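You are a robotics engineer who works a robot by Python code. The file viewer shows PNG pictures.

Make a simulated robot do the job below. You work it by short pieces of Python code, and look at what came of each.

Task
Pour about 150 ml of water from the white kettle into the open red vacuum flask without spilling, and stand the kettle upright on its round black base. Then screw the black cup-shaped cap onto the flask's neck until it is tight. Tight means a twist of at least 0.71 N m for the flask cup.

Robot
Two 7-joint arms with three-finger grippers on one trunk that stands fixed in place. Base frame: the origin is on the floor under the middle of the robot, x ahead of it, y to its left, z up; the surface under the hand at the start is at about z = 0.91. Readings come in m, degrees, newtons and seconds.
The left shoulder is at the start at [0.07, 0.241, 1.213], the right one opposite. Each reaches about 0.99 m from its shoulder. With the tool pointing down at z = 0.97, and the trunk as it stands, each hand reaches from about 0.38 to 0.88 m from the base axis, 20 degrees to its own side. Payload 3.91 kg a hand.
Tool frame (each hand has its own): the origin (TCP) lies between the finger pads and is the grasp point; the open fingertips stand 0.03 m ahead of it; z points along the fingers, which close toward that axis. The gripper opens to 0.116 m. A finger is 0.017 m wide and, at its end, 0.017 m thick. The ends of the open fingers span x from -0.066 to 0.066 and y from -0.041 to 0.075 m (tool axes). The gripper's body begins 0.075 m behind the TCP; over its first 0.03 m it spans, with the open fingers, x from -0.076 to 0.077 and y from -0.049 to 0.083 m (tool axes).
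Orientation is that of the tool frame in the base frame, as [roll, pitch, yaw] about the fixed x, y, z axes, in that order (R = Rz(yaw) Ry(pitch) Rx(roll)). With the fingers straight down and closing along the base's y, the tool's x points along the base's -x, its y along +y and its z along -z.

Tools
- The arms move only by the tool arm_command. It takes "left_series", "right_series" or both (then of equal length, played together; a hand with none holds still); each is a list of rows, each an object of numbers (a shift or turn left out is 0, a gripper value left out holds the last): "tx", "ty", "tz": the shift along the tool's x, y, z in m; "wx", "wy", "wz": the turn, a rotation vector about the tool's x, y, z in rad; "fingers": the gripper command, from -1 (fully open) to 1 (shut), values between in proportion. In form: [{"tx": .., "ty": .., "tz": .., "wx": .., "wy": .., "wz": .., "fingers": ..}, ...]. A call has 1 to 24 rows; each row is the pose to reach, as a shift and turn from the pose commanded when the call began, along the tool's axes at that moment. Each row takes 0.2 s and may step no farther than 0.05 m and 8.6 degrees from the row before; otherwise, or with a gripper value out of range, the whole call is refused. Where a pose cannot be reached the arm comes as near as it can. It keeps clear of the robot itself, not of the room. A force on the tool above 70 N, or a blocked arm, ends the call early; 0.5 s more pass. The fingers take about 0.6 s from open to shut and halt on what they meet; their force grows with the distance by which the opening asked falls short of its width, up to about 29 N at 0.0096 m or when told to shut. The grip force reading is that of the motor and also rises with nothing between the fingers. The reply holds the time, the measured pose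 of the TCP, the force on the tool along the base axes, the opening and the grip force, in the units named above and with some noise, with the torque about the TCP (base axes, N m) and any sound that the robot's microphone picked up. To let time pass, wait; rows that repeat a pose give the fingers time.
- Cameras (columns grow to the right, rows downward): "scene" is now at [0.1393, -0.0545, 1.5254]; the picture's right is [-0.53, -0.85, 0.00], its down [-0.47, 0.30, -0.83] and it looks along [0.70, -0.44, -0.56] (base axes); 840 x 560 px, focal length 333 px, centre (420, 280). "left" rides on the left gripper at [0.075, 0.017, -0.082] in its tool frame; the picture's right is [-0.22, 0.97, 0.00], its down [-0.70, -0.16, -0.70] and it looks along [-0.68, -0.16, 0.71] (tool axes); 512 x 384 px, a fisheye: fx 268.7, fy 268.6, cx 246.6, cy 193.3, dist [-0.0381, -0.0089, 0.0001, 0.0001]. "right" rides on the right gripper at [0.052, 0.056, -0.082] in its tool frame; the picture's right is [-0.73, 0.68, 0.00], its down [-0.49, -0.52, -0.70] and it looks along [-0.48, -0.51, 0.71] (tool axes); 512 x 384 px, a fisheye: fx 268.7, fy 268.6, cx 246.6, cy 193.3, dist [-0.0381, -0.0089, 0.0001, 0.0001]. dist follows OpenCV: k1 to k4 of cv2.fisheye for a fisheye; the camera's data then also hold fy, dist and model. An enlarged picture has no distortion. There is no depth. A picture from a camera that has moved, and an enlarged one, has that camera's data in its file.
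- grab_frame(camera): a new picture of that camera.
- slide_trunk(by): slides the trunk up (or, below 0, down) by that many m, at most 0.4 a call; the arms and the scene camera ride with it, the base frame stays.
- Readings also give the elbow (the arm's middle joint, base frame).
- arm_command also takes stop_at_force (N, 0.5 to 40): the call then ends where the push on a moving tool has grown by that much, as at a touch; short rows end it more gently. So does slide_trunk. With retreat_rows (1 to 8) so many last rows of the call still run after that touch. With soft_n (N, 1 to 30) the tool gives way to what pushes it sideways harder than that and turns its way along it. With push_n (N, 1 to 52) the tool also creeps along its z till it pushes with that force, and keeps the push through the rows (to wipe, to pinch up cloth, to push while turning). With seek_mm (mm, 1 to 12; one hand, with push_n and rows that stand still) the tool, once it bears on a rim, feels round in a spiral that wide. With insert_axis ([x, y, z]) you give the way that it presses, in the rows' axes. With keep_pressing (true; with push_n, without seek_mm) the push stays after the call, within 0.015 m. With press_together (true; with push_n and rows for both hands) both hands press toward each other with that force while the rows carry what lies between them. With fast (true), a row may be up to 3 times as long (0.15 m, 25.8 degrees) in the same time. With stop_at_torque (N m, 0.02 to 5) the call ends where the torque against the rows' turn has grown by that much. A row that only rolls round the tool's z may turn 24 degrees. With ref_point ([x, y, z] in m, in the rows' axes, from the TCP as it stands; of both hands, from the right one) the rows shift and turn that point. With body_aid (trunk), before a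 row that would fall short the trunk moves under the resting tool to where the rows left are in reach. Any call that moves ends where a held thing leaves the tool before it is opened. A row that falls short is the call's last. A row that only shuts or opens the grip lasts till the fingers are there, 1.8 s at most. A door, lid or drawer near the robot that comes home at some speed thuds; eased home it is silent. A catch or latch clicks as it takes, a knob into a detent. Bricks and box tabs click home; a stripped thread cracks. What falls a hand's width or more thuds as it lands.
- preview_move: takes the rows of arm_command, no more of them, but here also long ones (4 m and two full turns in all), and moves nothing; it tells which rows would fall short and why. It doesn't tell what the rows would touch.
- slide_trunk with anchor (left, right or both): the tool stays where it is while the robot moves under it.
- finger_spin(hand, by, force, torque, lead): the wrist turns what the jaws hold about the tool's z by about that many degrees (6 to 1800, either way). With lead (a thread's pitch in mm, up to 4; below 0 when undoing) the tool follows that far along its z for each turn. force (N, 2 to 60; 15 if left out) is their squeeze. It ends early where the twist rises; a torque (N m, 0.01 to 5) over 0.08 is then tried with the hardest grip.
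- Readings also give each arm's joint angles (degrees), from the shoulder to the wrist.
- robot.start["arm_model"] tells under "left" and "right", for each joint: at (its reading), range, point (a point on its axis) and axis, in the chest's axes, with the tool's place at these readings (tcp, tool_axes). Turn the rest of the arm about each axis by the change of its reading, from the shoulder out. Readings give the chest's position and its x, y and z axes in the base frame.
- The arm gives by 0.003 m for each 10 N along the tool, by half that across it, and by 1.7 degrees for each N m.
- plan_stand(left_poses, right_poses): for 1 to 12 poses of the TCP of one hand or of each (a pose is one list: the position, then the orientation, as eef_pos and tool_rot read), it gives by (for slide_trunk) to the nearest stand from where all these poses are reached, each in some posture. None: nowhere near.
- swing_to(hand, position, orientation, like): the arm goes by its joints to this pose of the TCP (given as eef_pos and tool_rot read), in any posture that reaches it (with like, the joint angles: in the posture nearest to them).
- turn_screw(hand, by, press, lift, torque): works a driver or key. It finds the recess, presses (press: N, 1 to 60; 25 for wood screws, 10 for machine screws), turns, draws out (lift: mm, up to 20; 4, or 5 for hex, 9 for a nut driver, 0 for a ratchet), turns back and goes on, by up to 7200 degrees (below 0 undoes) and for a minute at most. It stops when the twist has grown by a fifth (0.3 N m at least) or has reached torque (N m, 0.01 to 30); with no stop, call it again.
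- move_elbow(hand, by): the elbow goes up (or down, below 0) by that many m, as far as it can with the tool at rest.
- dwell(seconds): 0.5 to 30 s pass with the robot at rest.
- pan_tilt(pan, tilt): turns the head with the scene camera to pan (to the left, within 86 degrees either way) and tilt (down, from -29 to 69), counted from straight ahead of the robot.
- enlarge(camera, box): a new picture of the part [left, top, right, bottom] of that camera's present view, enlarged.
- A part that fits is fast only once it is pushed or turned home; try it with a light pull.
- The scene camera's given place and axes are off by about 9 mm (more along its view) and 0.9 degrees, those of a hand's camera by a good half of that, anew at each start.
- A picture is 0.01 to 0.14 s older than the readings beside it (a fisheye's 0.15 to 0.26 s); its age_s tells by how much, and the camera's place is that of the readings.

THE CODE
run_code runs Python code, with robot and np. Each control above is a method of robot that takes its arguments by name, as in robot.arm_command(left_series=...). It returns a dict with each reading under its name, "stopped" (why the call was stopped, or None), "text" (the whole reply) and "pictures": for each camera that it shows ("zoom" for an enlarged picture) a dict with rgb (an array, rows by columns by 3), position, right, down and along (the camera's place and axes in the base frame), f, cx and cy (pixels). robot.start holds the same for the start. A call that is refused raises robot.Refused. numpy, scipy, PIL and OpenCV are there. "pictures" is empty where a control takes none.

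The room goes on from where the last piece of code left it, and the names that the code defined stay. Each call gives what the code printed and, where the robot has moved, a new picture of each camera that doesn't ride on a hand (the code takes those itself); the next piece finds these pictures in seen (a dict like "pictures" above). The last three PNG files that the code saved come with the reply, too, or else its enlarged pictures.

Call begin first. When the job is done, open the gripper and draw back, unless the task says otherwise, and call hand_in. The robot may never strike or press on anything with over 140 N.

Request:
begin()

```text
The code runs in /workdir/runs/start0.
time_s: 0.0
left_eef_pos: [0.499, 0.1239, 1.4556]
left_tool_rot: [180.0, 0.0, 180.0]
left_contact_force: [-0.3, 1.0, 0.2]
left_moment: [0.0, -0.04, 0.0]
left_grip_width: 0.1158
left_gripper_force: 0.1
left_joint angles: [168.5, 13.5, 36.8, 75.1, 28.1, -128.9, 77.3]
left_elbow: [0.1704, 0.3086, 1.5635]
right_eef_pos: [0.5854, -0.4053, 1.4256]
right_tool_rot: [179.9, -0.1, -180.0]
right_contact_force: [-0.7, -0.7, 0.8]
right_moment: [0.02, 0.0, -0.04]
right_grip_width: 0.1161
right_gripper_force: 0.0
right_joint angles: [151.5, 37.8, 47.2, 59.2, 64.2, 152.3, 127.9]
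right_elbow: [0.2343, -0.4498, 1.4713]
trunk travel left (down, up): [-0.75, 0.09]
chest position: [0.0043, -0.001, 1.2123]
chest axes: [[1.0, 0.0, -0.0034], [0.0, 1.0, 0.001], [0.0034, -0.001, 1.0]]
head pan, tilt: [-32.1, 33.6]
at 0 s; pictures: scene
```

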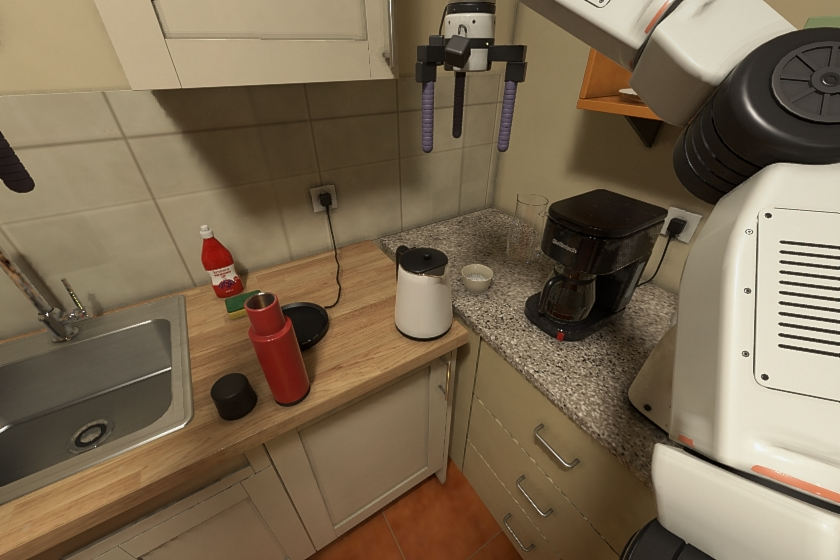

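```python
from PIL import Image
print({k:(v if k not in('pictures',) else list(v.keys())) for k,v in robot.start.items()})
def save(p,name):
    Image.fromarray(np.asarray(p['rgb']).astype('uint8')).save(name)
r=robot.enlarge(camera='scene',box=[370,220,490,360]); z1=r['pictures']['zoom']; save(z1,'a.png')
print({k:v for k,v in z1.items() if k!='rgb'}, z1['rgb'].shape)
r=robot.enlarge(camera='scene',box=[190,270,350,430]); z2=r['pictures']['zoom']; save(z2,'b.png')
print({k:v for k,v in z2.items() if k!='rgb'})
r=robot.grab_frame(camera='right'); print(r['text']); p=r['pictures']['right']; save(p,'c.png')
print({k:v for k,v in p.items() if k!='rgb'})
```

```text
{'stopped': None, 'text': 'time_s: 0.0\nleft_eef_pos: [0.499, 0.1239, 1.4556]\nleft_tool_rot: [180.0, 0.0, 180.0]\nleft_contact_force: [-0.3, 1.0, 0.2]\nleft_moment: [0.0, -0.04, 0.0]\nleft_grip_width: 0.1158\nleft_gripper_force: 0.1\nleft_joint angles: [168.5, 13.5, 36.8, 75.1, 28.1, -128.9, 77.3]\nleft_elbow: [0.1704, 0.3086, 1.5635]\nright_eef_pos: [0.5854, -0.4053, 1.4256]\nright_tool_rot: [179.9, -0.1, -180.0]\nright_contact_force: [-0.7, -0.7, 0.8]\nright_moment: [0.02, 0.0, -0.04]\nright_grip_width: 0.1161\nright_gripper_force: 0.0\nright_joint angles: [151.5, 37.8, 47.2, 59.2, 64.2, 152.3, 127.9]\nright_elbow: [0.2343, -0.4498, 1.4713]\ntrunk travel left (down, up): [-0.75, 0.09]\nchest position: [0.0043, -0.001, 1.2123]\nchest axes: [[1.0, 0.0, -0.0034], [0.0, 1.0, 0.001], [0.0034, -0.001, 1.0]]\nhead pan, tilt: [-32.1, 33.6]', 'time_s': 0.0, 'left_eef_pos': [0.499, 0.1239, 1.4556], 'left_tool_rot': [180.0, 0.0, 180.0], 'left_contact_force': [-0.3, 1.0, 0.2], 'left_moment': [0.0, -0.04, 0.0], 'left_grip_width': 0.1158, 'left_gripper_force': 0.1, 'left_joint angles': [168.5, 13.5, 36.8, 75.1, 28.1, -128.9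, 77.3], 'left_elbow': [0.1704, 0.3086, 1.5635], 'right_eef_pos': [0.5854, -0.4053, 1.4256], 'right_tool_rot': [179.9, -0.1, -180.0], 'right_contact_force': [-0.7, -0.7, 0.8], 'right_moment': [0.02, 0.0, -0.04], 'right_grip_width': 0.1161, 'right_gripper_force': 0.0, 'right_joint angles': [151.5, 37.8, 47.2, 59.2, 64.2, 152.3, 127.9], 'right_elbow': [0.2343, -0.4498, 1.4713], 'trunk travel left (down, up)': [-0.75, 0.09], 'chest position': [0.0043, -0.001, 1.2123], 'chest axes': [[1.0, 0.0, -0.0034], [0.0, 1.0, 0.001], [0.0034, -0.001, 1.0]], 'head pan, tilt': [-32.1, 33.6], 'pictures': ['scene', 'right', 'left'], 'arm_model': {'left': {'at': [168.49, 13.55, 36.82, 75.07, 28.1, -128.94, 77.34], 'range': [[-66.0, 170.0], [-23.0, 147.0], [-147.0, 147.0], [2.0, 144.0], [-164.0, 164.0], [-164.0, 164.0], [-172.0, 172.0]], 'point': [[0.0659, 0.1663, 0.0004], [0.0659, 0.2422, 0.0004], [0.087, 0.2683, 0.1062], [0.1629, 0.3103, 0.3525], [0.2661, 0.2599, 0.411], [0.4873, 0.1267, 0.4713], [0.4877, 0.1267, 0.4163]], 'axis': [[0.0, -1.0, 0.001], [-0.9806, 0.0002, 0.1961], [-0.1907, -0.2352, -0.953], [0.5509, 0.7779, -0.3022], [-0.8342, 0.5024, -0.2274], [-0.8483, -0.189, 0.4947], [-0.0067, 0.0014, 1.0]], 'slides': [False, False, False, False, False, False, False], 'tcp': [0.4888, 0.1264, 0.2463], 'tool_axes': [[-1.0, 0.0, -0.0067], [0.0001, 1.0, -0.0014], [0.0067, -0.0014, -1.0]]}, 'right': {'at': [151.48, 37.8, 47.22, 59.23, 64.23, 152.33, 127.94], 'range': [[-66.0, 170.0], [-23.0, 147.0], [-147.0, 147.0], [2.0, 144.0], [-164.0, 164.0], [-164.0, 164.0], [-172.0, 172.0]], 'point': [[0.0659, -0.1638, 0.0008], [0.0659, -0.2398, 0.0008], [0.1075, -0.3077, 0.0781], [0.231, -0.4475, 0.2609], [0.3389, -0.4511, 0.3314], [0.5745, -0.4021, 0.4425], [0.5749, -0.4021, 0.3875]], 'axis': [[0.0, -1.0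, 0.001], [0.8803, -0.0005, -0.4744], [0.3749, -0.6122, 0.6962], [-0.4486, 0.5374, 0.7141], [0.8889, 0.1852, 0.419], [0.686, 0.5319, -0.4966], [0.0059, -0.0008, -1.0]], 'slides': [False, False, False, False, False, False, False], 'tcp': [0.5759, -0.4022, 0.2175], 'tool_axes': [[-1.0, 0.0001, -0.0059], [0.0001, 1.0, -0.0008], [0.0059, -0.0008, -1.0]]}}}
{'position': array([ 0.1393, -0.0545,  1.5254]), 'right': array([-0.5321, -0.8467,  0.0009]), 'down': array([-0.471 ,  0.2951, -0.8313]), 'along': array([ 0.7036, -0.4428, -0.5558]), 'f': 1331.5, 'cx': 380.0, 'cy': 240.0, 'age_s': 0.018} (560, 840, 3)
{'position': array([ 0.1393, -0.0545,  1.5254]), 'right': array([-0.5321, -0.8467,  0.0009]), 'down': array([-0.471 ,  0.2951, -0.8313]), 'along': array([ 0.7036, -0.4428, -0.5558]), 'f': 1165.0, 'cx': 945.0, 'cy': 35.0, 'age_s': 0.018}
taken
{'position': array([ 0.5321, -0.3501,  1.5076]), 'right': array([7.328e-01, 6.804e-01, 6.000e-04]), 'down': array([ 0.4864, -0.5243,  0.699 ]), 'along': array([ 0.4758, -0.512 , -0.7151]), 'f': 268.7, 'cx': 246.6, 'cy': 193.3, 'fy': 268.6, 'dist': array([-0.0381, -0.0089,  0.0001,  0.0001]), 'model': 'fisheye', 'age_s': 0.2}
at 0 s; pictures: a.png, b.png, c.png
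```

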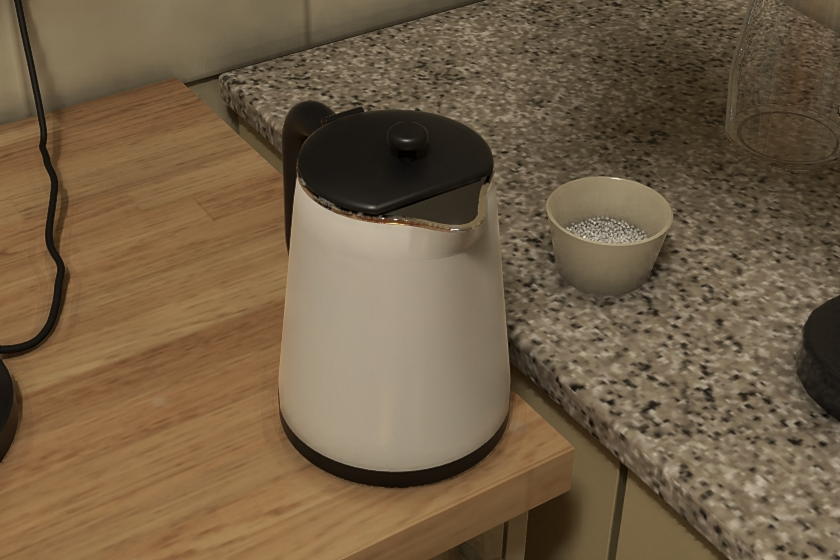

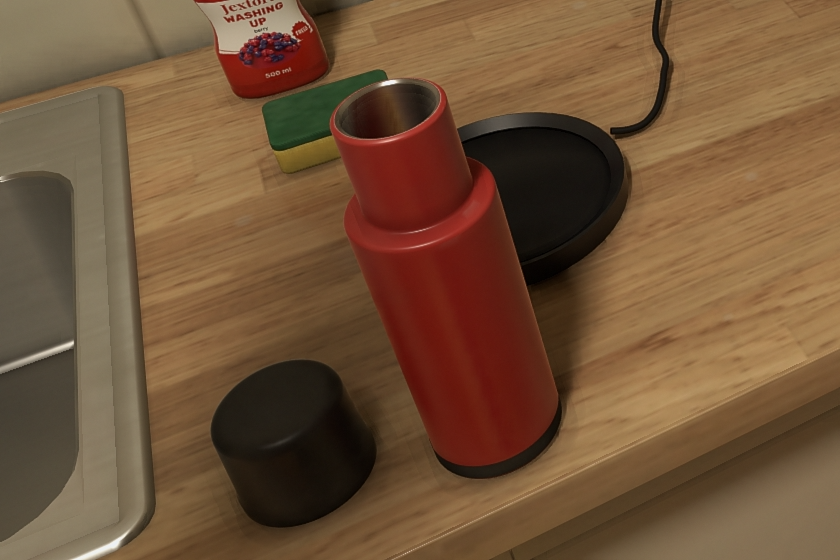

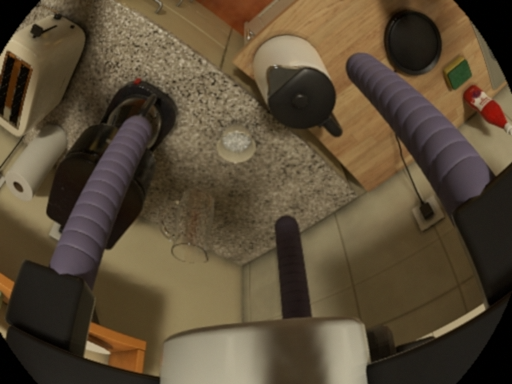

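```python
import cv2
from scipy.spatial.transform import Rotation as Rot
def ray(p,u,v):
    if p.get('model')=='fisheye':
        K=np.array([[p['f'],0,p['cx']],[0,p['fy'],p['cy']],[0,0,1]])
        x,y=cv2.fisheye.undistortPoints(np.array([[[u,v]]],float),K,np.array(p['dist']))[0,0]
    else:
        x=(u-p['cx'])/p['f']; y=(v-p['cy'])/p['f']
    d=np.array(p['along'])+x*np.array(p['right'])+y*np.array(p['down'])
    return np.array(p['position']),d/np.linalg.norm(d)
def onz(p,u,v,z):
    o,d=ray(p,u,v); return o+d*(z-o[2])/d[2]
def proj(p,X):
    X=np.atleast_2d(np.array(X,float))-p['position']
    c=np.stack([X@p['right'],X@p['down'],X@p['along']],1)
    if p.get('model')=='fisheye':
        r=np.hypot(c[:,0],c[:,1]); th=np.arctan2(r,c[:,2]); k=p['dist']
        td=th*(1+k[0]*th**2+k[1]*th**4+k[2]*th**6+k[3]*th**8)
        s=td/np.maximum(r,1e-9)
        return np.stack([p['cx']+p['f']*s*c[:,0],p['cy']+p['fy']*s*c[:,1]],1)
    return np.stack([p['cx']+p['f']*c[:,0]/c[:,2],p['cy']+p['f']*c[:,1]/c[:,2]],1)
def tri(*rs):
    A=np.zeros((3,3));b=np.zeros(3)
    for o,d in rs:
        M=np.eye(3)-np.outer(d,d);A+=M;b+=M@o
    X=np.linalg.solve(A,b)
    return X,[float(np.linalg.norm(np.cross(X-o,d))) for o,d in rs]
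np.set_printoptions(precision=4,suppress=True)
S0=robot.start['pictures']['scene']
for n,(u,v) in dict(corner=(467,333),edge1=(270,432),edge0=(0,545),wallc=(375,240),wall1=(187,292),base=(303,325),flaskb=(291,395),cap=(236,405),kettle=(424,322),bowl=(478,285)).items():
    print(n,onz(S0,u,v,0.91))
r=robot.enlarge(camera='right',box=[235,20,385,150]); z3=r['pictures']['zoom']; save(z3,'a.png');print({k:v for k,v in z3.items() if k!='rgb'})
r=robot.grab_frame(camera='left'); pl=r['pictures']['left']; save(pl,'b.png')
r=robot.enlarge(camera='right',box=[350,0,512,140]); z4=r['pictures']['zoom']; save(z4,'c.png')
```

```text
corner [ 0.6344 -0.5155  0.91  ]
edge1 [ 0.6183 -0.0062  0.91  ]
edge0 [0.6443 0.3799 0.91  ]
wallc [ 1.2622 -0.5454  0.91  ]
wall1 [1.2507 0.1139 0.91  ]
base [ 0.9006 -0.1515  0.91  ]
flaskb [ 0.6845 -0.0638  0.91  ]
cap [0.721  0.0419 0.91  ]
kettle [ 0.7334 -0.4418  0.91  ]
bowl [ 0.7934 -0.6891  0.91  ]
{'position': array([ 0.5321, -0.3501,  1.5076]), 'right': array([0.7328, 0.6804, 0.0006]), 'down': array([ 0.4864, -0.5243,  0.699 ]), 'along': array([ 0.4758, -0.512 , -0.7151]), 'f': 668.2, 'cx': 34.3, 'cy': 609.3, 'age_s': 0.2}
at 0 s; pictures: a.png, b.png, c.png
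```

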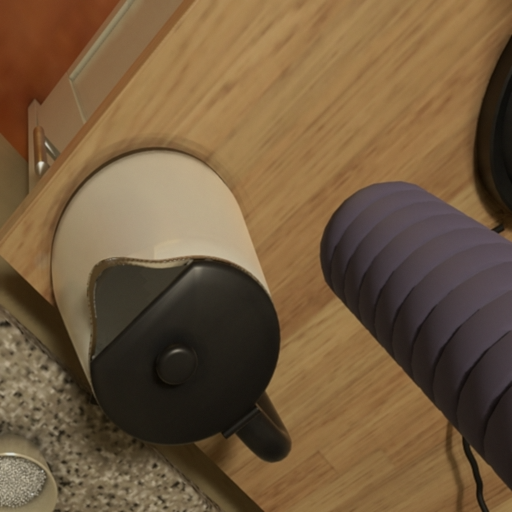

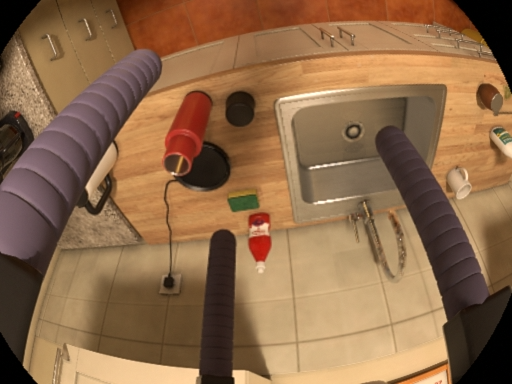

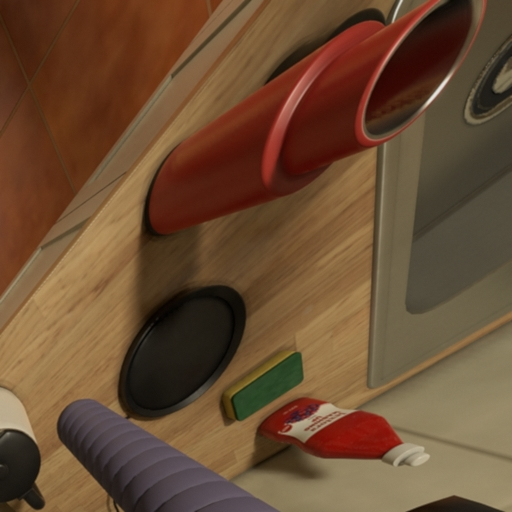

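```python
r=robot.enlarge(camera='left',box=[60,120,150,230]); z5=r['pictures']['zoom']; save(z5,'a.png')
r=robot.enlarge(camera='left',box=[150,80,270,200]); z6=r['pictures']['zoom']; save(z6,'b.png')
print('knob',tri(ray(z1,408,133),ray(z3,176,366)))
print('spout',tri(ray(z1,462,230),ray(z3,96,263)))
print('handle top',tri(ray(z1,310,108),ray(z3,270,440)))
print('flask top',tri(ray(z2,389,108),ray(z4,420,67),ray(pl,177,164)))
print('base',tri(ray(z4,182,350),ray(pl,204,166)))
print('corner',tri(ray(z1,573,449),ray(z3,-2,241)))
```

```text
knob (array([ 0.6937, -0.4173,  1.1565]), [0.00417101205641406, 0.004171012056413981])
spout (array([ 0.6341, -0.4156,  1.1238]), [0.002936258093264494, 0.0029362580932644025])
handle top (array([ 0.7889, -0.4098,  1.1312]), [0.0014059390317601613, 0.0014059390317604304])
flask top (array([ 0.6843, -0.0592,  1.1612]), [0.009277487653754475, 0.0032215536203111547, 0.008086361123921373])
base (array([ 0.8804, -0.0995,  0.9045]), [0.00417565379013646, 0.004175653790136707])
corner (array([ 0.6139, -0.49  ,  0.9413]), [0.007648938741750491, 0.007648938741750458])
at 0 s; pictures: a.png, b.png
```

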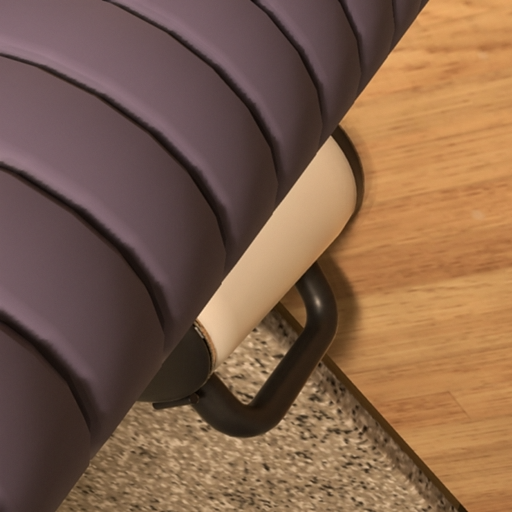

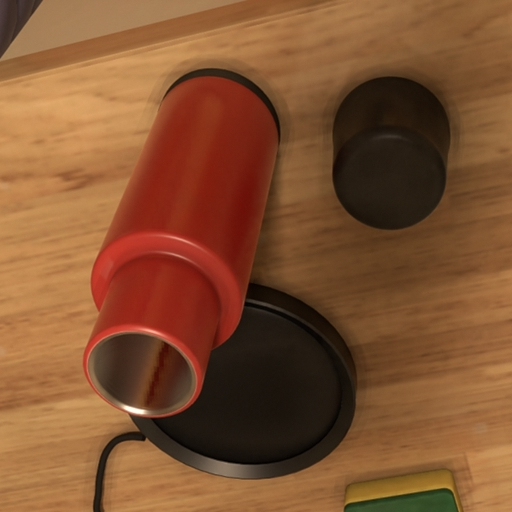

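```python
ST=dict(robot.start)
def upd(r):
    for k,v in r.items():
        if k not in('pictures',): ST[k]=v
    return r
def RR(rpy): return Rot.from_euler('xyz',rpy,degrees=True).as_matrix()
def rpy(R): return Rot.from_matrix(R).as_euler('xyz',degrees=True)
def pose(h): return np.array(ST[h+'_eef_pos']),RR(ST[h+'_tool_rot'])
def show(h=None):
    for hh in ([h] if h else ['left','right']):
        print(hh,'t',ST['time_s'],'pos',ST[hh+'_eef_pos'],'rot',ST[hh+'_tool_rot'],'F',ST[hh+'_contact_force'],'M',ST[hh+'_moment'],'w',ST[hh+'_grip_width'],'gf',ST[hh+'_gripper_force'],'q',ST[hh+'_joint angles'],'elb',ST[hh+'_elbow'],'stop',ST['stopped'])
LOG=[]
def snap(cam,box=None):
    r=robot.grab_frame(camera=cam) if box is None else robot.enlarge(camera=cam,box=[int(round(b)) for b in box])
    p=dict(r['pictures'][cam if box is None else 'zoom']); p['cam']=cam
    if cam!='scene': p['tool']=pose(cam)
    p['head']=ST.get('head pan, tilt')
    LOG.append(p); p['id']=len(LOG)-1
    return p
for p in [z1,z2]: p['cam']='scene'
for p in [z3,z4]: p['cam']='right'; p['tool']=pose('right')
for p in [z5,z6,pl]: p['cam']='left'; p['tool']=pose('left')
s0=snap('scene'); r0=snap('right'); l0=snap('left')
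r=upd(robot.pan_tilt(pan=-60,tilt=25)); s1=snap('scene'); save(s1,'a.png')
r=upd(robot.pan_tilt(pan=15,tilt=20)); s2=snap('scene'); save(s2,'b.png')
r=upd(robot.pan_tilt(pan=-15,tilt=33)); s3=snap('scene'); print(r['text'])
```

```text
time_s: 4.5
left_eef_pos: [0.4992, 0.124, 1.4555]
left_tool_rot: [179.9, -0.1, 180.0]
left_contact_force: [-0.8, -0.5, 0.6]
left_moment: [-0.02, 0.02, -0.01]
left_grip_width: 0.1158
left_gripper_force: 0.1
left_joint angles: [168.5, 13.5, 36.8, 75.0, 28.2, -129.0, 77.4]
left_elbow: [0.1647, 0.3094, 1.5643]
right_eef_pos: [0.5853, -0.4056, 1.4254]
right_tool_rot: [179.9, -0.1, -180.0]
right_contact_force: [0.0, -0.5, -0.2]
right_moment: [-0.03, 0.0, 0.0]
right_grip_width: 0.1161
right_gripper_force: 0.1
right_joint angles: [151.5, 37.8, 47.1, 59.2, 64.2, 152.4, 127.8]
right_elbow: [0.2343, -0.4498, 1.4713]
trunk travel left (down, up): [-0.75, 0.09]
chest position: [0.0044, -0.001, 1.2123]
chest axes: [[1.0, 0.0, -0.0034], [0.0, 1.0, 0.001], [0.0034, -0.001, 1.0]]
head pan, tilt: [-15.1, 33.0]
at 5 s; pictures: scene, a.png, b.png
```

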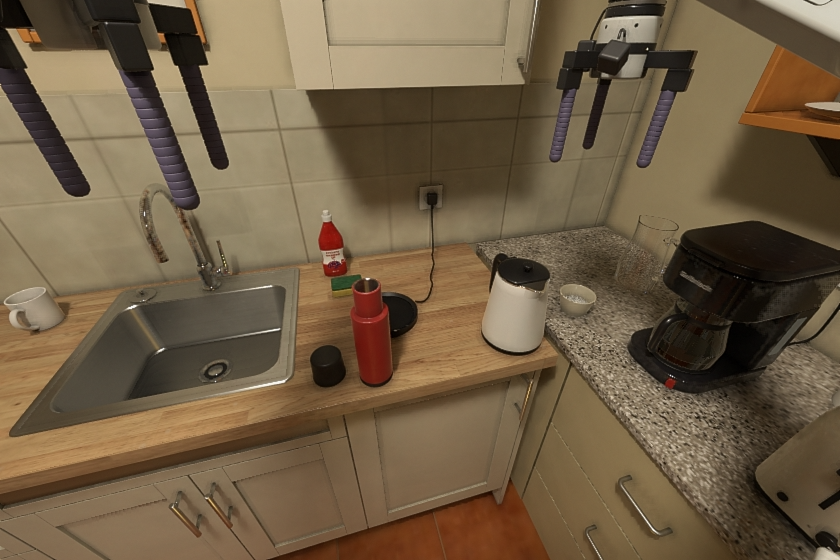

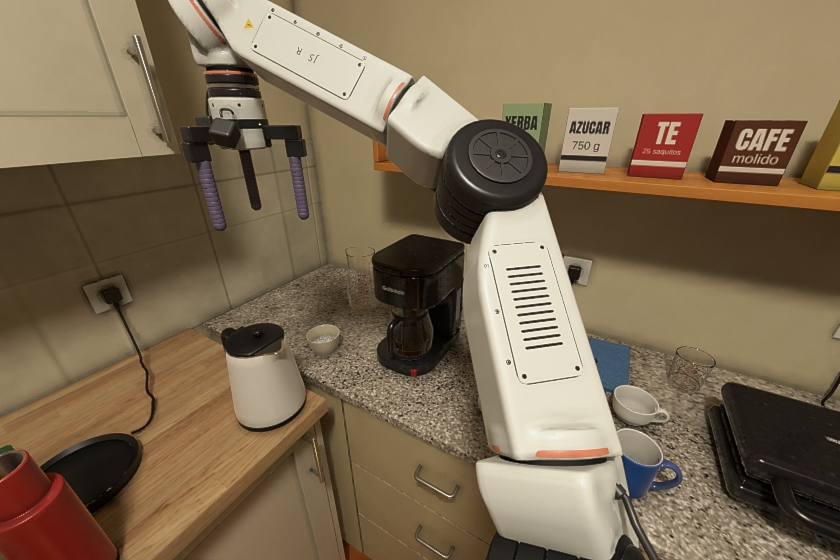

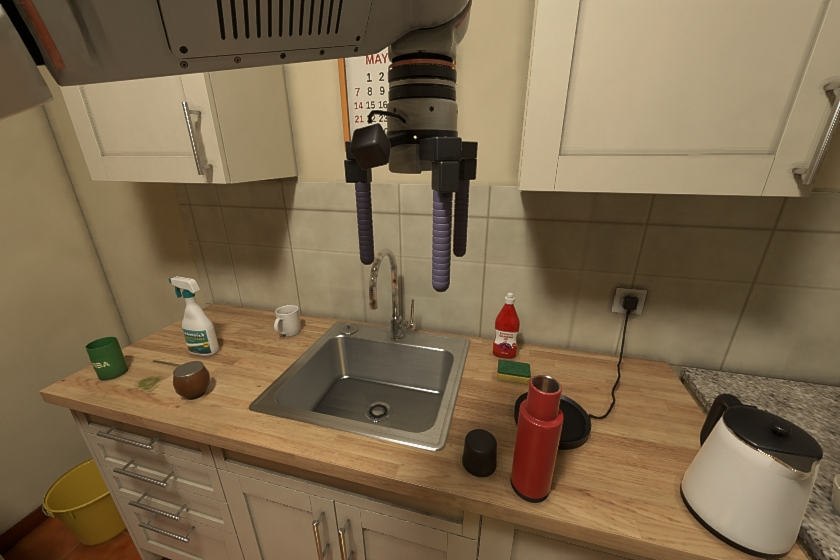

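```python
print(s0['position'],s1['position'],s2['position'],s3['position'])
def onx(p,u,v,x):
    o,d=ray(p,u,v); return o+d*(x-o[0])/d[0]
def ony(p,u,v,y):
    o,d=ray(p,u,v); return o+d*(y-o[1])/d[1]
print('cab left corner',tri(ray(s3,294,88),ray(l0,269,377)))
for x in (.85,.88,.9,.93): print(onx(s3,294,88,x),onx(s3,529,84,x))
print('coffee top corner',tri(ray(s3,678,238),ray(r0,49,200)))
print('coffee red sw',tri(ray(s3,671,383),ray(r0,138,83)))
print('jug top',tri(ray(s3,658,222),ray(r0,190,253)))
print('bowl',tri(ray(s3,577,293),ray(r0,236,146)))
print('shelf corner',tri(ray(s3,742,115),ray(r0,143,352)))
print('wall corner',tri(ray(s3,607,226),ray(r0,243,265)))
AM=robot.start['arm_model']
def fk(h,q,chest=None):
    m=AM[h]; T=np.eye(4); pts=[]
    for i in range(7):
        p=np.array(m['point'][i]);a=np.array(m['axis'][i]);a=a/np.linalg.norm(a)
        pts.append(T[:3,:3]@p+T[:3,3])
        R=Rot.from_rotvec(a*np.radians(q[i]-m['at'][i])).as_matrix()
        Ti=np.eye(4);Ti[:3,:3]=R;Ti[:3,3]=p-R@p
        T=T@Ti
    tcp=T[:3,:3]@np.array(m['tcp'])+T[:3,3]; Rt=T[:3,:3]@np.array(m['tool_axes']).T
    C=np.array(ST['chest axes']).T; c=np.array(ST['chest position'] if chest is None else chest)
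    return C@tcp+c, C@Rt, np.array(pts)@C.T+c
for h in('left','right'):
    print(fk(h,ST[h+'_joint angles']))
```

```text
[ 0.1393 -0.0545  1.5254] [ 0.1073 -0.0913  1.5406] [0.1569 0.0256 1.5498] [ 0.1516 -0.0275  1.5264]
cab left corner (array([1.1666, 0.0283, 1.4692]), [0.0033767753047299247, 0.0033767753047295583])
[0.85   0.0104 1.4893] [ 0.85   -0.4446  1.4897]
[0.88   0.012  1.4878] [ 0.88   -0.4625  1.4882]
[0.9    0.0131 1.4867] [ 0.9    -0.4745  1.4871]
[0.93   0.0147 1.4851] [ 0.93   -0.4924  1.4855]
coffee top corner (array([ 0.4987, -0.5645,  1.3313]), [0.04254231936993455, 0.04254231936993388])
coffee red sw (array([ 0.4773, -0.6688,  0.9457]), [0.007077251121056304, 0.007077251121056396])
jug top (array([ 0.7951, -0.8509,  1.1633]), [0.01178075154483531, 0.011780751544835266])
bowl (array([ 0.7419, -0.6153,  1.0132]), [0.0034030515034854224, 0.0034030515034853014])
shelf corner (array([ 0.7566, -0.9268,  1.4212]), [0.007988039010036868, 0.00798803901003733])
wall corner (array([ 1.0913, -0.9916,  1.0128]), [0.013980036977259481, 0.013980036977259398])
(array([0.494 , 0.1249, 1.4574]), array([[-1.    , -0.0006,  0.0033],
       [-0.0007,  1.    , -0.0007],
       [-0.0033, -0.0007, -1.    ]]), array([[0.0703, 0.1653, 1.2126],
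       [0.0703, 0.2412, 1.2127],
       [0.0917, 0.2671, 1.3185],
       [0.1685, 0.3086, 1.5646],
       [0.2718, 0.2582, 1.6228],
       [0.4932, 0.1251, 1.6824],
       [0.4934, 0.1251, 1.6274]]))
(array([ 0.5809, -0.404 ,  1.4272]), array([[-1.    ,  0.0003,  0.0013],
       [ 0.0003,  1.    ,  0.    ],
       [-0.0013,  0.    , -1.    ]]), array([[ 0.0703, -0.1648,  1.2127],
       [ 0.0703, -0.2408,  1.2126],
       [ 0.1121, -0.3088,  1.2897],
       [ 0.2362, -0.4488,  1.472 ],
       [ 0.3444, -0.4526,  1.542 ],
       [ 0.5805, -0.4041,  1.6522],
       [ 0.5807, -0.4041,  1.5972]]))
at 5 s; pictures: none, as the robot has not moved
```

```python
def rows_to(p0,R0,p1,R1,step=0.04,ang=7.0,fingers=None,nmin=1,ease=False):
    d=R0.T@(np.array(p1)-p0); w=Rot.from_matrix(R0.T@R1).as_rotvec()
    n=max(nmin,int(np.ceil(np.linalg.norm(d)/step)),int(np.ceil(np.degrees(np.linalg.norm(w))/ang)))
    if ease: n=int(np.ceil(n*1.55))
    rows=[]
    for i in range(1,n+1):
        s=i/n
        if ease: s=0.5-0.5*np.cos(np.pi*s)
        row=dict(zip(['tx','ty','tz','wx','wy','wz'],[float(x) for x in np.r_[d*s,w*s]]))
        if fingers is not None: row['fingers']=fingers
        rows.append(row)
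    return rows
CMD={h:pose(h) for h in('left','right')}
def sync(h): CMD[h]=pose(h)
def play(h,poses,fingers=None,**kw):
    # poses: list of absolute commanded (p,R)
    r=None
    for k in range(0,len(poses),24):
        p0,R0=CMD[h]; rows=[]
        for p,R in poses[k:k+24]:
            row=dict(zip(['tx','ty','tz','wx','wy','wz'],[float(x) for x in np.r_[R0.T@(np.array(p)-p0),Rot.from_matrix(R0.T@R).as_rotvec()]]))
            if fingers is not None: row['fingers']=fingers
            rows.append(row)
        r=upd(robot.arm_command(**{h+'_series':rows},**kw))
        if r['stopped']:
            print('STOPPED',r['stopped']); sync(h); return r
        p,R=poses[k:k+24][-1]; CMD[h]=(np.array(p),np.array(R))
        extra=[l for l in r['text'].split('\n') if l.split(':')[0] not in robot.start]
        if extra: print('NOTE',extra)
    return r
def line(p0,R0,p1,R1,step=0.04,ang=7.0,ease=False,nmin=1):
    d=np.array(p1)-p0; w=Rot.from_matrix(R0.T@R1).as_rotvec()
    n=max(nmin,int(np.ceil(np.linalg.norm(d)/step)),int(np.ceil(np.degrees(np.linalg.norm(w))/ang)))
    if ease: n=int(np.ceil(n*1.55))
    out=[]
    for i in range(1,n+1):
        s=i/n
        if ease: s=0.5-0.5*np.cos(np.pi*s)
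        out.append((p0+d*s,R0@Rot.from_rotvec(w*s).as_matrix()))
    return out
def go(h,p=None,R=None,step=0.04,ang=7.0,ease=False,fingers=None,nmin=1,**kw):
    p0,R0=CMD[h]
    p=p0 if p is None else np.array(p,float); R=R0 if R is None else R
    return play(h,line(p0,R0,p,R,step,ang,ease,nmin),fingers=fingers,**kw)
def prev(h,plist):
    p0,R0=CMD[h]; rows=[]
    for p,R in plist:
        rows.append(dict(zip(['tx','ty','tz','wx','wy','wz'],[float(x) for x in np.r_[R0.T@(np.array(p)-p0),Rot.from_matrix(R0.T@R).as_rotvec()]])))
    return robot.preview_move(**{h+'_series':rows})['text']
def Rx(a): return Rot.from_euler('x',a,degrees=True).as_matrix()
def Ry(a): return Rot.from_euler('y',a,degrees=True).as_matrix()
def Rz(a): return Rot.from_euler('z',a,degrees=True).as_matrix()
RD=RR([180,0,180])
def zoom_at(cam,X,half,p=None):
    p=p or snap(cam)
    u,v=proj(p,X)[0]; H,W=p['rgb'].shape[:2]
    box=[max(0,u-half),max(0,v-half),min(W,u+half),min(H,v+half)]
    return snap(cam,box)
KET=np.array([0.73,-0.41,1.05]); FL=np.array([0.685,-0.055,1.08])
go('right',[0.62,-0.30,1.30],RD); show('right'); robot.dwell(seconds=0.5)
ra=snap('right'); za=zoom_at('right',KET,90,ra); save(ra,'a.png'); save(za,'b.png')
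print(prev('right',[([0.70,-0.30,1.30],Rz(-40)@RD),([0.74,-0.26,1.25],Rz(-60)@RD)]))
```

```text
NOTE ["right joints allow a turn about the tool's z of: [10.0, -330.0]"]
right t 6.6 pos [0.6185, -0.2986, 1.2999] rot [179.9, -0.1, -180.0] F [-0.6, -1.2, -0.2] M [-0.02, 0.03, 0.02] w 0.1161 gf 0.0 q [133.8, 43.5, 68.5, 78.2, 68.2, 134.6, 162.7] elb [0.2903, -0.4741, 1.4055] stop None
right hand would fall short: row 2 (row 2: joint 6, 7 at its end (1 is at the shoulder); short by 0.067 m and 18.0 degrees; another posture of the arm reaches the last pose; with body_aid the robot looks for a place from which the rows are in reach)
at 7 s; pictures: scene, a.png, b.png
```

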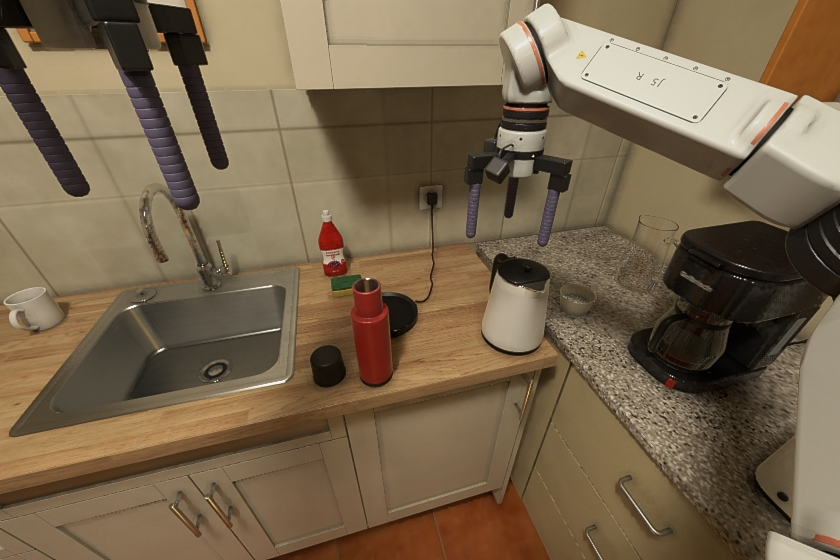

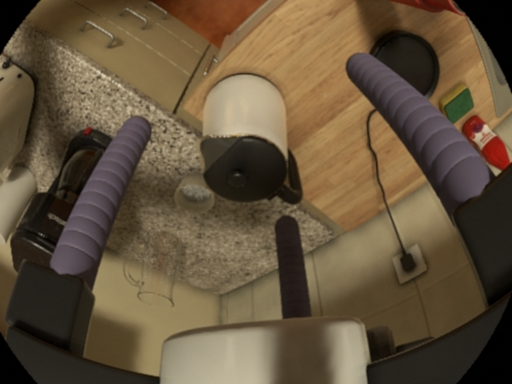

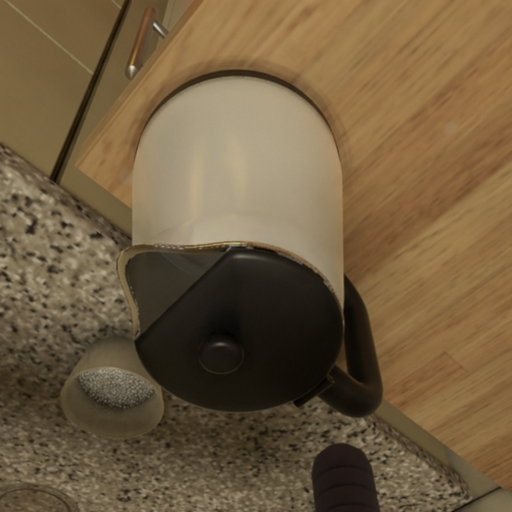

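```python
VR=[(r0,[z3,z4]),(ra,[za])]
def view(h,p,R,targets,half=90):
    go(h,p,R); upd(robot.dwell(seconds=0.5)); show(h)
    f=snap(h); zs=[zoom_at(h,t,half,f) for t in targets]
    return f,zs
VR.append(view('right',[0.62,-0.38,1.30],Rz(45)@RD,[KET]))
VR.append(view('right',[0.66,-0.50,1.28],Rz(90)@RD,[KET,FL]))
print(prev('right',[([0.73,-0.54,1.25],Rx(20)@Rz(135)@RD)]))
save(VR[2][1][0],'a.png');save(VR[3][1][0],'b.png');save(VR[3][0],'c.png')
```

```text
NOTE ["right joints allow a turn about the tool's z of: [80.0, -280.0]"]
right t 10.2 pos [0.6183, -0.3764, 1.2997] rot [-179.9, 0.1, -135.0] F [0.3, -0.6, 0.5] M [0.01, 0.0, 0.03] w 0.1161 gf 0.1 q [139.4, 47.2, 58.8, 75.1, 69.4, 133.4, 108.5] elb [0.2578, -0.4919, 1.4097] stop None
NOTE ["right joints allow a turn about the tool's z of: [130.0, -210.0]"]
right t 12.7 pos [0.6575, -0.4984, 1.2802] rot [179.9, 0.0, -90.0] F [0.5, 0.0, 0.4] M [0.01, -0.01, 0.01] w 0.1161 gf 0.0 q [136.8, 44.9, 48.5, 55.7, 71.4, 130.1, 45.5] elb [0.277, -0.4865, 1.4046] stop None
right hand would fall short: row 1 (row 1: the arm is stretched; short by 0.027 m and 14.0 degrees; no clear posture reaches the last pose from here; it does with the tool turned by [0.0, -28.0, -10.0] degrees about the base axes; with body_aid the robot looks for a place from which the rows are in reach)
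at 13 s; pictures: scene, a.png, b.png, c.png
```

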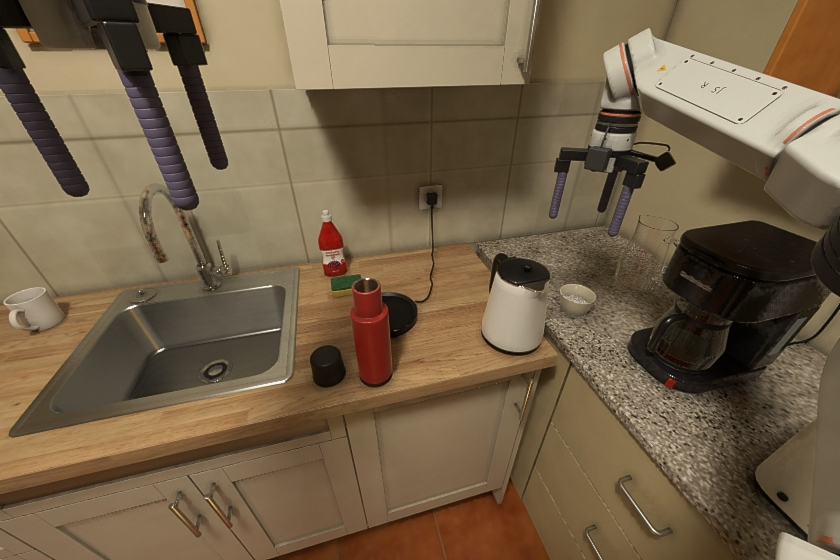

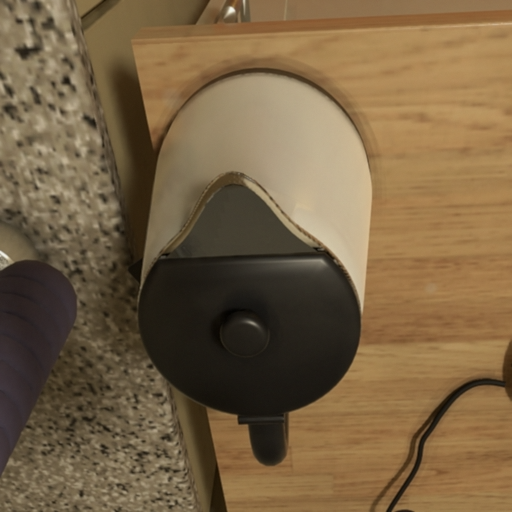

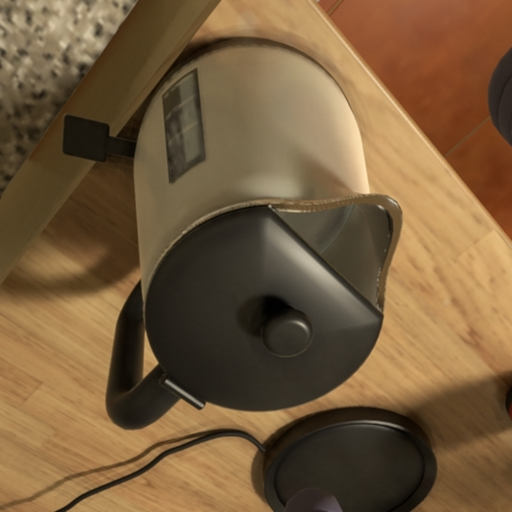

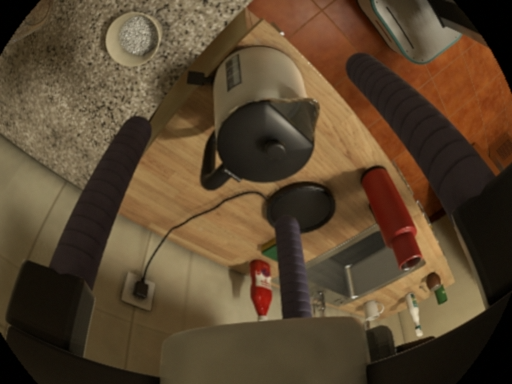

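```python
BASE=np.array([0.88,-0.11,0.92]); CAP=np.array([0.72,0.04,0.95])
print(prev('right',[([0.66,-0.25,1.28],Rz(135)@RD),([0.72,-0.15,1.28],Rz(135)@RD),([0.74,-0.22,1.25],Rz(20)@RD)]))
VR.append(view('right',[0.66,-0.22,1.28],Rz(135)@RD,[FL,BASE],80))
VR.append(view('right',[0.72,-0.10,1.28],Rz(170)@RD,[FL,CAP],80))
VR.append(view('right',[0.72,-0.12,1.28],Rz(60)@RD,[BASE,KET],70))
save(VR[4][1][0],'a.png');save(VR[5][0],'b.png');save(VR[6][0],'c.png')
```

```text
every row is in reach
NOTE ["right joints allow a turn about the tool's z of: [140.0, -200.0]"]
right t 15.2 pos [0.6566, -0.2162, 1.28] rot [-179.8, 0.0, -45.2] F [1.0, 0.5, -0.2] M [-0.01, -0.02, 0.02] w 0.1161 gf 0.1 q [132.9, 31.8, 63.0, 72.4, 81.6, 122.9, 37.2] elb [0.3203, -0.412, 1.4257] stop None
NOTE ["right joints allow a turn about the tool's z of: [170.0, -170.0]"]
right t 18.0 pos [0.7193, -0.0992, 1.2801] rot [179.9, 0.0, -9.8] F [0.2, 1.3, -0.5] M [-0.01, -0.01, 0.02] w 0.1161 gf 0.1 q [125.9, 10.7, 63.0, 48.2, 84.2, 125.0, -1.6] elb [0.3816, -0.2811, 1.4146] stop None
NOTE ["right joints allow a turn about the tool's z of: [70.0, -270.0]"]
right t 22.0 pos [0.7198, -0.119, 1.2798] rot [-179.9, -0.3, -120.0] F [-0.2, 0.3, -0.2] M [-0.01, 0.04, -0.06] w 0.1161 gf 0.1 q [125.0, 13.1, 65.4, 48.9, 80.1, 126.9, 106.8] elb [0.3786, -0.2947, 1.416] stop None
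at 22 s; pictures: scene, a.png, b.png, c.png
```

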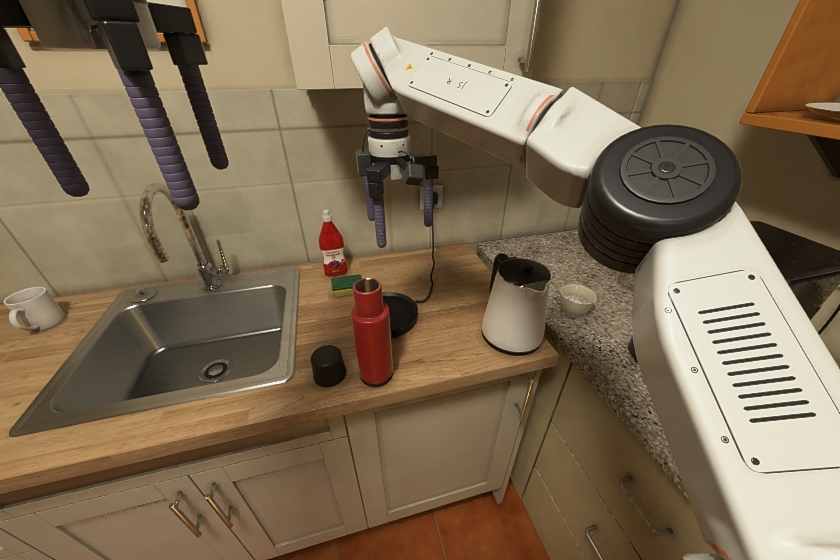

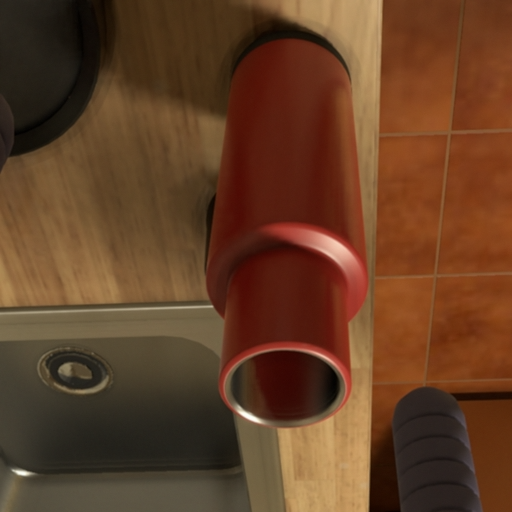

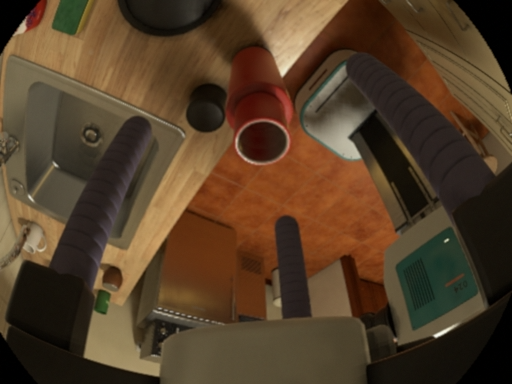

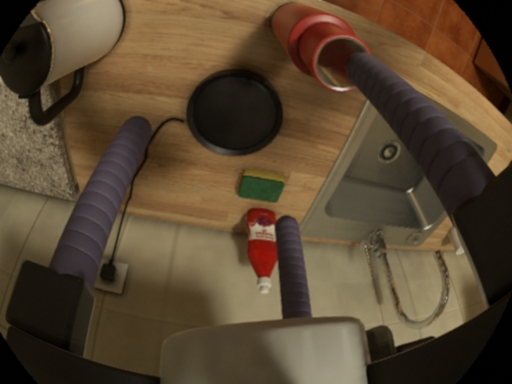

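```python
HND=np.array([0.80,-0.41,1.05])
print(prev('right',[([0.76,-0.24,1.27],Rz(10)@RD),([0.78,-0.25,1.19],Rz(0)@RD)]))
VR.append(view('right',[0.76,-0.24,1.27],Rz(10)@RD,[HND,BASE],70))
VR.append(view('right',[0.78,-0.25,1.19],Rz(0)@RD,[HND],85))
save(VR[7][1][0],'a.png');save(VR[8][1][0],'b.png');save(VR[8][0],'c.png')
```

```text
every row is in reach
NOTE ["right joints allow a turn about the tool's z of: [30.0, -310.0]"]
right t 25.1 pos [0.7592, -0.238, 1.2711] rot [-179.8, 0.0, -169.9] F [0.4, -0.3, -0.3] M [0.03, -0.02, 0.02] w 0.1161 gf 0.1 q [121.9, 16.8, 61.2, 37.7, 75.8, 129.6, 140.2] elb [0.3895, -0.32, 1.3931] stop None
NOTE ["right joints allow a turn about the tool's z of: [10.0, -330.0]"]
right t 26.7 pos [0.7786, -0.2478, 1.1892] rot [179.9, 0.1, -179.8] F [0.0, -0.6, 0.6] M [0.0, -0.01, 0.0] w 0.1161 gf 0.0 q [115.2, 20.4, 65.2, 42.3, 76.0, 120.1, 157.4] elb [0.4016, -0.3418, 1.3521] stop None
at 27 s; pictures: scene, a.png, b.png, c.png
```

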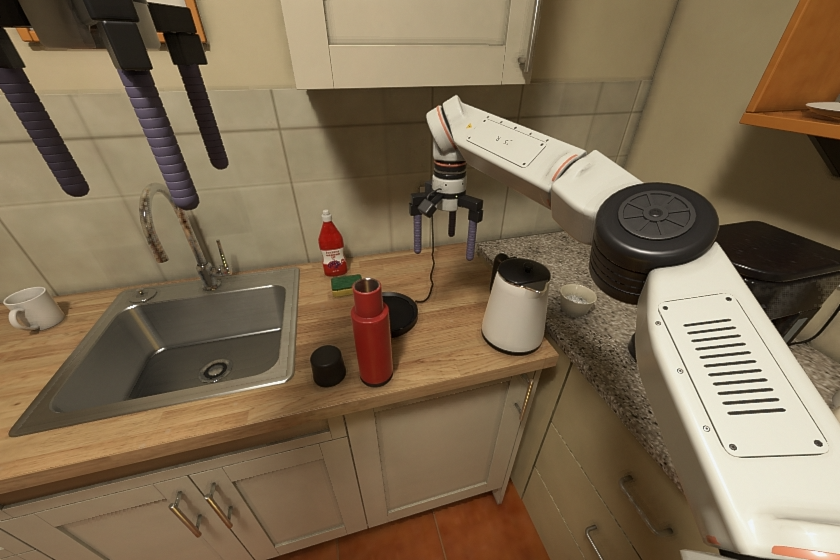

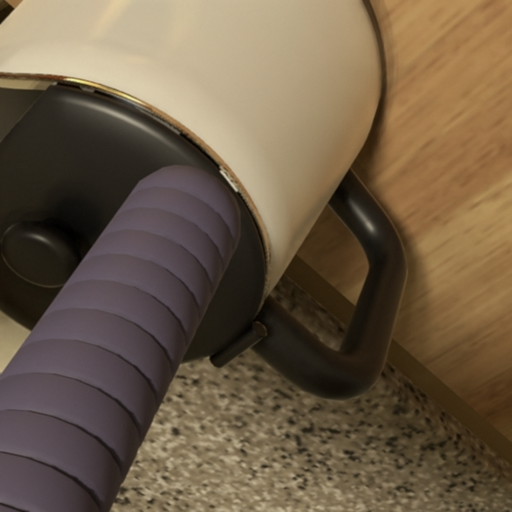

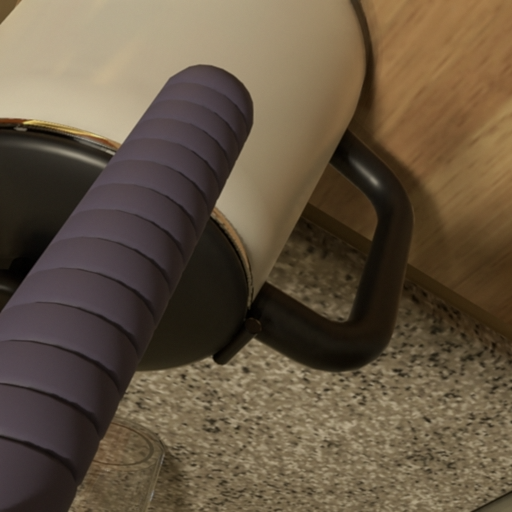

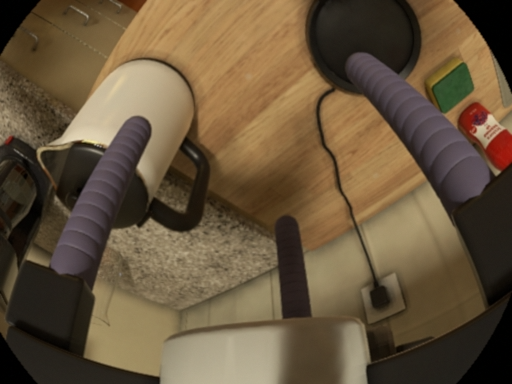

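```python
from scipy.optimize import least_squares
CAL={'right':np.zeros(6),'left':np.zeros(6),'scene':np.zeros(6)}
def cor(p,c=None):
    if c is None: c=CAL[p['cam']]
    A=np.array([p['right'],p['down'],p['along']]).T
    U,_,Vt=np.linalg.svd(A); A=U@Vt
    A2=A@Rot.from_rotvec(c[3:]).as_matrix()
    q=dict(p); q['position']=np.array(p['position'])+A@c[:3]; q['right'],q['down'],q['along']=A2.T
    return q
def ortho(p,z=0.91,x0=0.55,x1=1.25,y0=-0.95,y1=0.35,res=0.001):
    xs=np.arange(x0,x1,res); ys=np.arange(y0,y1,res)
    X,Y=np.meshgrid(xs,ys,indexing='ij')
    P=np.stack([X.ravel(),Y.ravel(),np.full(X.size,z)],1)
    uv=proj(p,P); front=((P-p['position'])@p['along'])>0.03
    uv[~front]=-100
    mx=uv[:,0].reshape(X.shape).astype('f4'); my=uv[:,1].reshape(X.shape).astype('f4')
    im=cv2.remap(np.asarray(p['rgb']).astype('uint8'),mx,my,cv2.INTER_CUBIC)
    H,W=p['rgb'].shape[:2]
    ok=(mx>2)&(mx<W-3)&(my>2)&(my<H-3)
    return im,ok,mx,my
sift=cv2.SIFT_create(nfeatures=4000,contrastThreshold=0.01)
def feats(p):
    im,ok,mx,my=ortho(p)
    g=cv2.cvtColor(im,cv2.COLOR_RGB2GRAY)
    g=cv2.createCLAHE(3.0,(8,8)).apply(g)
    kp,de=sift.detectAndCompute(g,cv2.erode(ok.astype('uint8'),np.ones((9,9))))
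    if de is None: return None
    xy=np.array([k.pt for k in kp])
    from scipy.ndimage import map_coordinates as mc
    uv=np.stack([mc(mx,[xy[:,1],xy[:,0]],order=1),mc(my,[xy[:,1],xy[:,0]],order=1)],1)
    return xy,uv,de
def rays(p,uv):
    uv=np.asarray(uv,float).reshape(-1,2)
    if p.get('model')=='fisheye':
        K=np.array([[p['f'],0,p['cx']],[0,p['fy'],p['cy']],[0,0,1]])
        xy=cv2.fisheye.undistortPoints(uv[None].copy(),K,np.array(p['dist']))[0]
    else: xy=(uv-[p['cx'],p['cy']])/p['f']
    d=np.c_[xy,np.ones(len(xy))]; return d/np.linalg.norm(d,axis=1)[:,None]
def matchall(ims):
    F=[feats(p) for _,p in ims]; M=[]
    bf=cv2.BFMatcher()
    for i in range(len(ims)):
        for j in range(i+1,len(ims)):
            if ims[i][0]==ims[j][0] or F[i] is None or F[j] is None or len(F[j][0])<3: continue
            ms=bf.knnMatch(F[i][2],F[j][2],k=2)
            g=[(m.queryIdx,m.trainIdx) for m,n in ms if m.distance<0.7*n.distance and np.linalg.norm(F[i][0][m.queryIdx]-F[j][0][m.trainIdx])<30]
            if len(g)>=6:
                g=np.array(g)
                if len(g)>80: g=g[np.random.choice(len(g),80,replace=False)]
                M.append((ims[i][1],ims[j][1],rays(ims[i][1],F[i][1][g[:,0]]),rays(ims[j][1],F[j][1][g[:,1]])))
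    return M
import time;t=time.time()
ims=[(k,p) for k,(f,zs) in enumerate(VR) for p in [f]+zs]
M=matchall(ims); print(len(M),sum(len(m[2]) for m in M),time.time()-t)
def triM(m,cal):
    a=cor(m[0],cal[m[0]['cam']]);b=cor(m[1],cal[m[1]['cam']])
    da=m[2]@np.array([a['right'],a['down'],a['along']]); db=m[3]@np.array([b['right'],b['down'],b['along']])
    w=b['position']-a['position']; n=np.cross(da,db); nn=np.linalg.norm(n,axis=1)
    ta=np.einsum('ij,ij->i',np.cross(w,db),n)/nn**2; tb=np.einsum('ij,ij->i',np.cross(w,da),n)/nn**2
    X=(a['position']+da*ta[:,None]+b['position']+db*tb[:,None])/2
    return (n@w)/nn,X,nn
def res(c):
    return np.concatenate([triM(m,{'right':c})[0]*1000 for m in M]+[c[:3]/0.005,c[3:]/0.01])
print(np.median(abs(res(np.zeros(6)))))
s=least_squares(res,np.zeros(6),loss='soft_l1',f_scale=0.5,x_scale=[.001]*3+[.002]*3); print(s.x[:3],np.degrees(s.x[3:]),np.median(abs(s.fun)))
for c in (np.zeros(6),s.x):
    X=np.concatenate([triM(m,{'right':c})[1][triM(m,{'right':c})[2]>0.2] for m in M])
    w=X[X[:,1]>-0.45]; g=X[X[:,1]<-0.56]
    print(len(w),np.percentile(w[:,2],[10,25,50,75,90]),len(g),np.percentile(g[:,2],[10,25,50,75,90]))
```

```text
174 7935 35.820069313049316
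1.951120165204857
[-0.0087 -0.0014 -0.0036] [-0.2076  0.3744  0.5088] 0.8632029455712306
3243 [0.8945 0.8977 0.9022 0.9084 0.9153] 1488 [0.8949 0.8978 0.9    0.9054 0.9084]
3321 [0.9    0.9029 0.9056 0.9088 0.9126] 1543 [0.8966 0.899  0.9017 0.9033 0.9054]
at 27 s; pictures: none, as the robot has not moved
```

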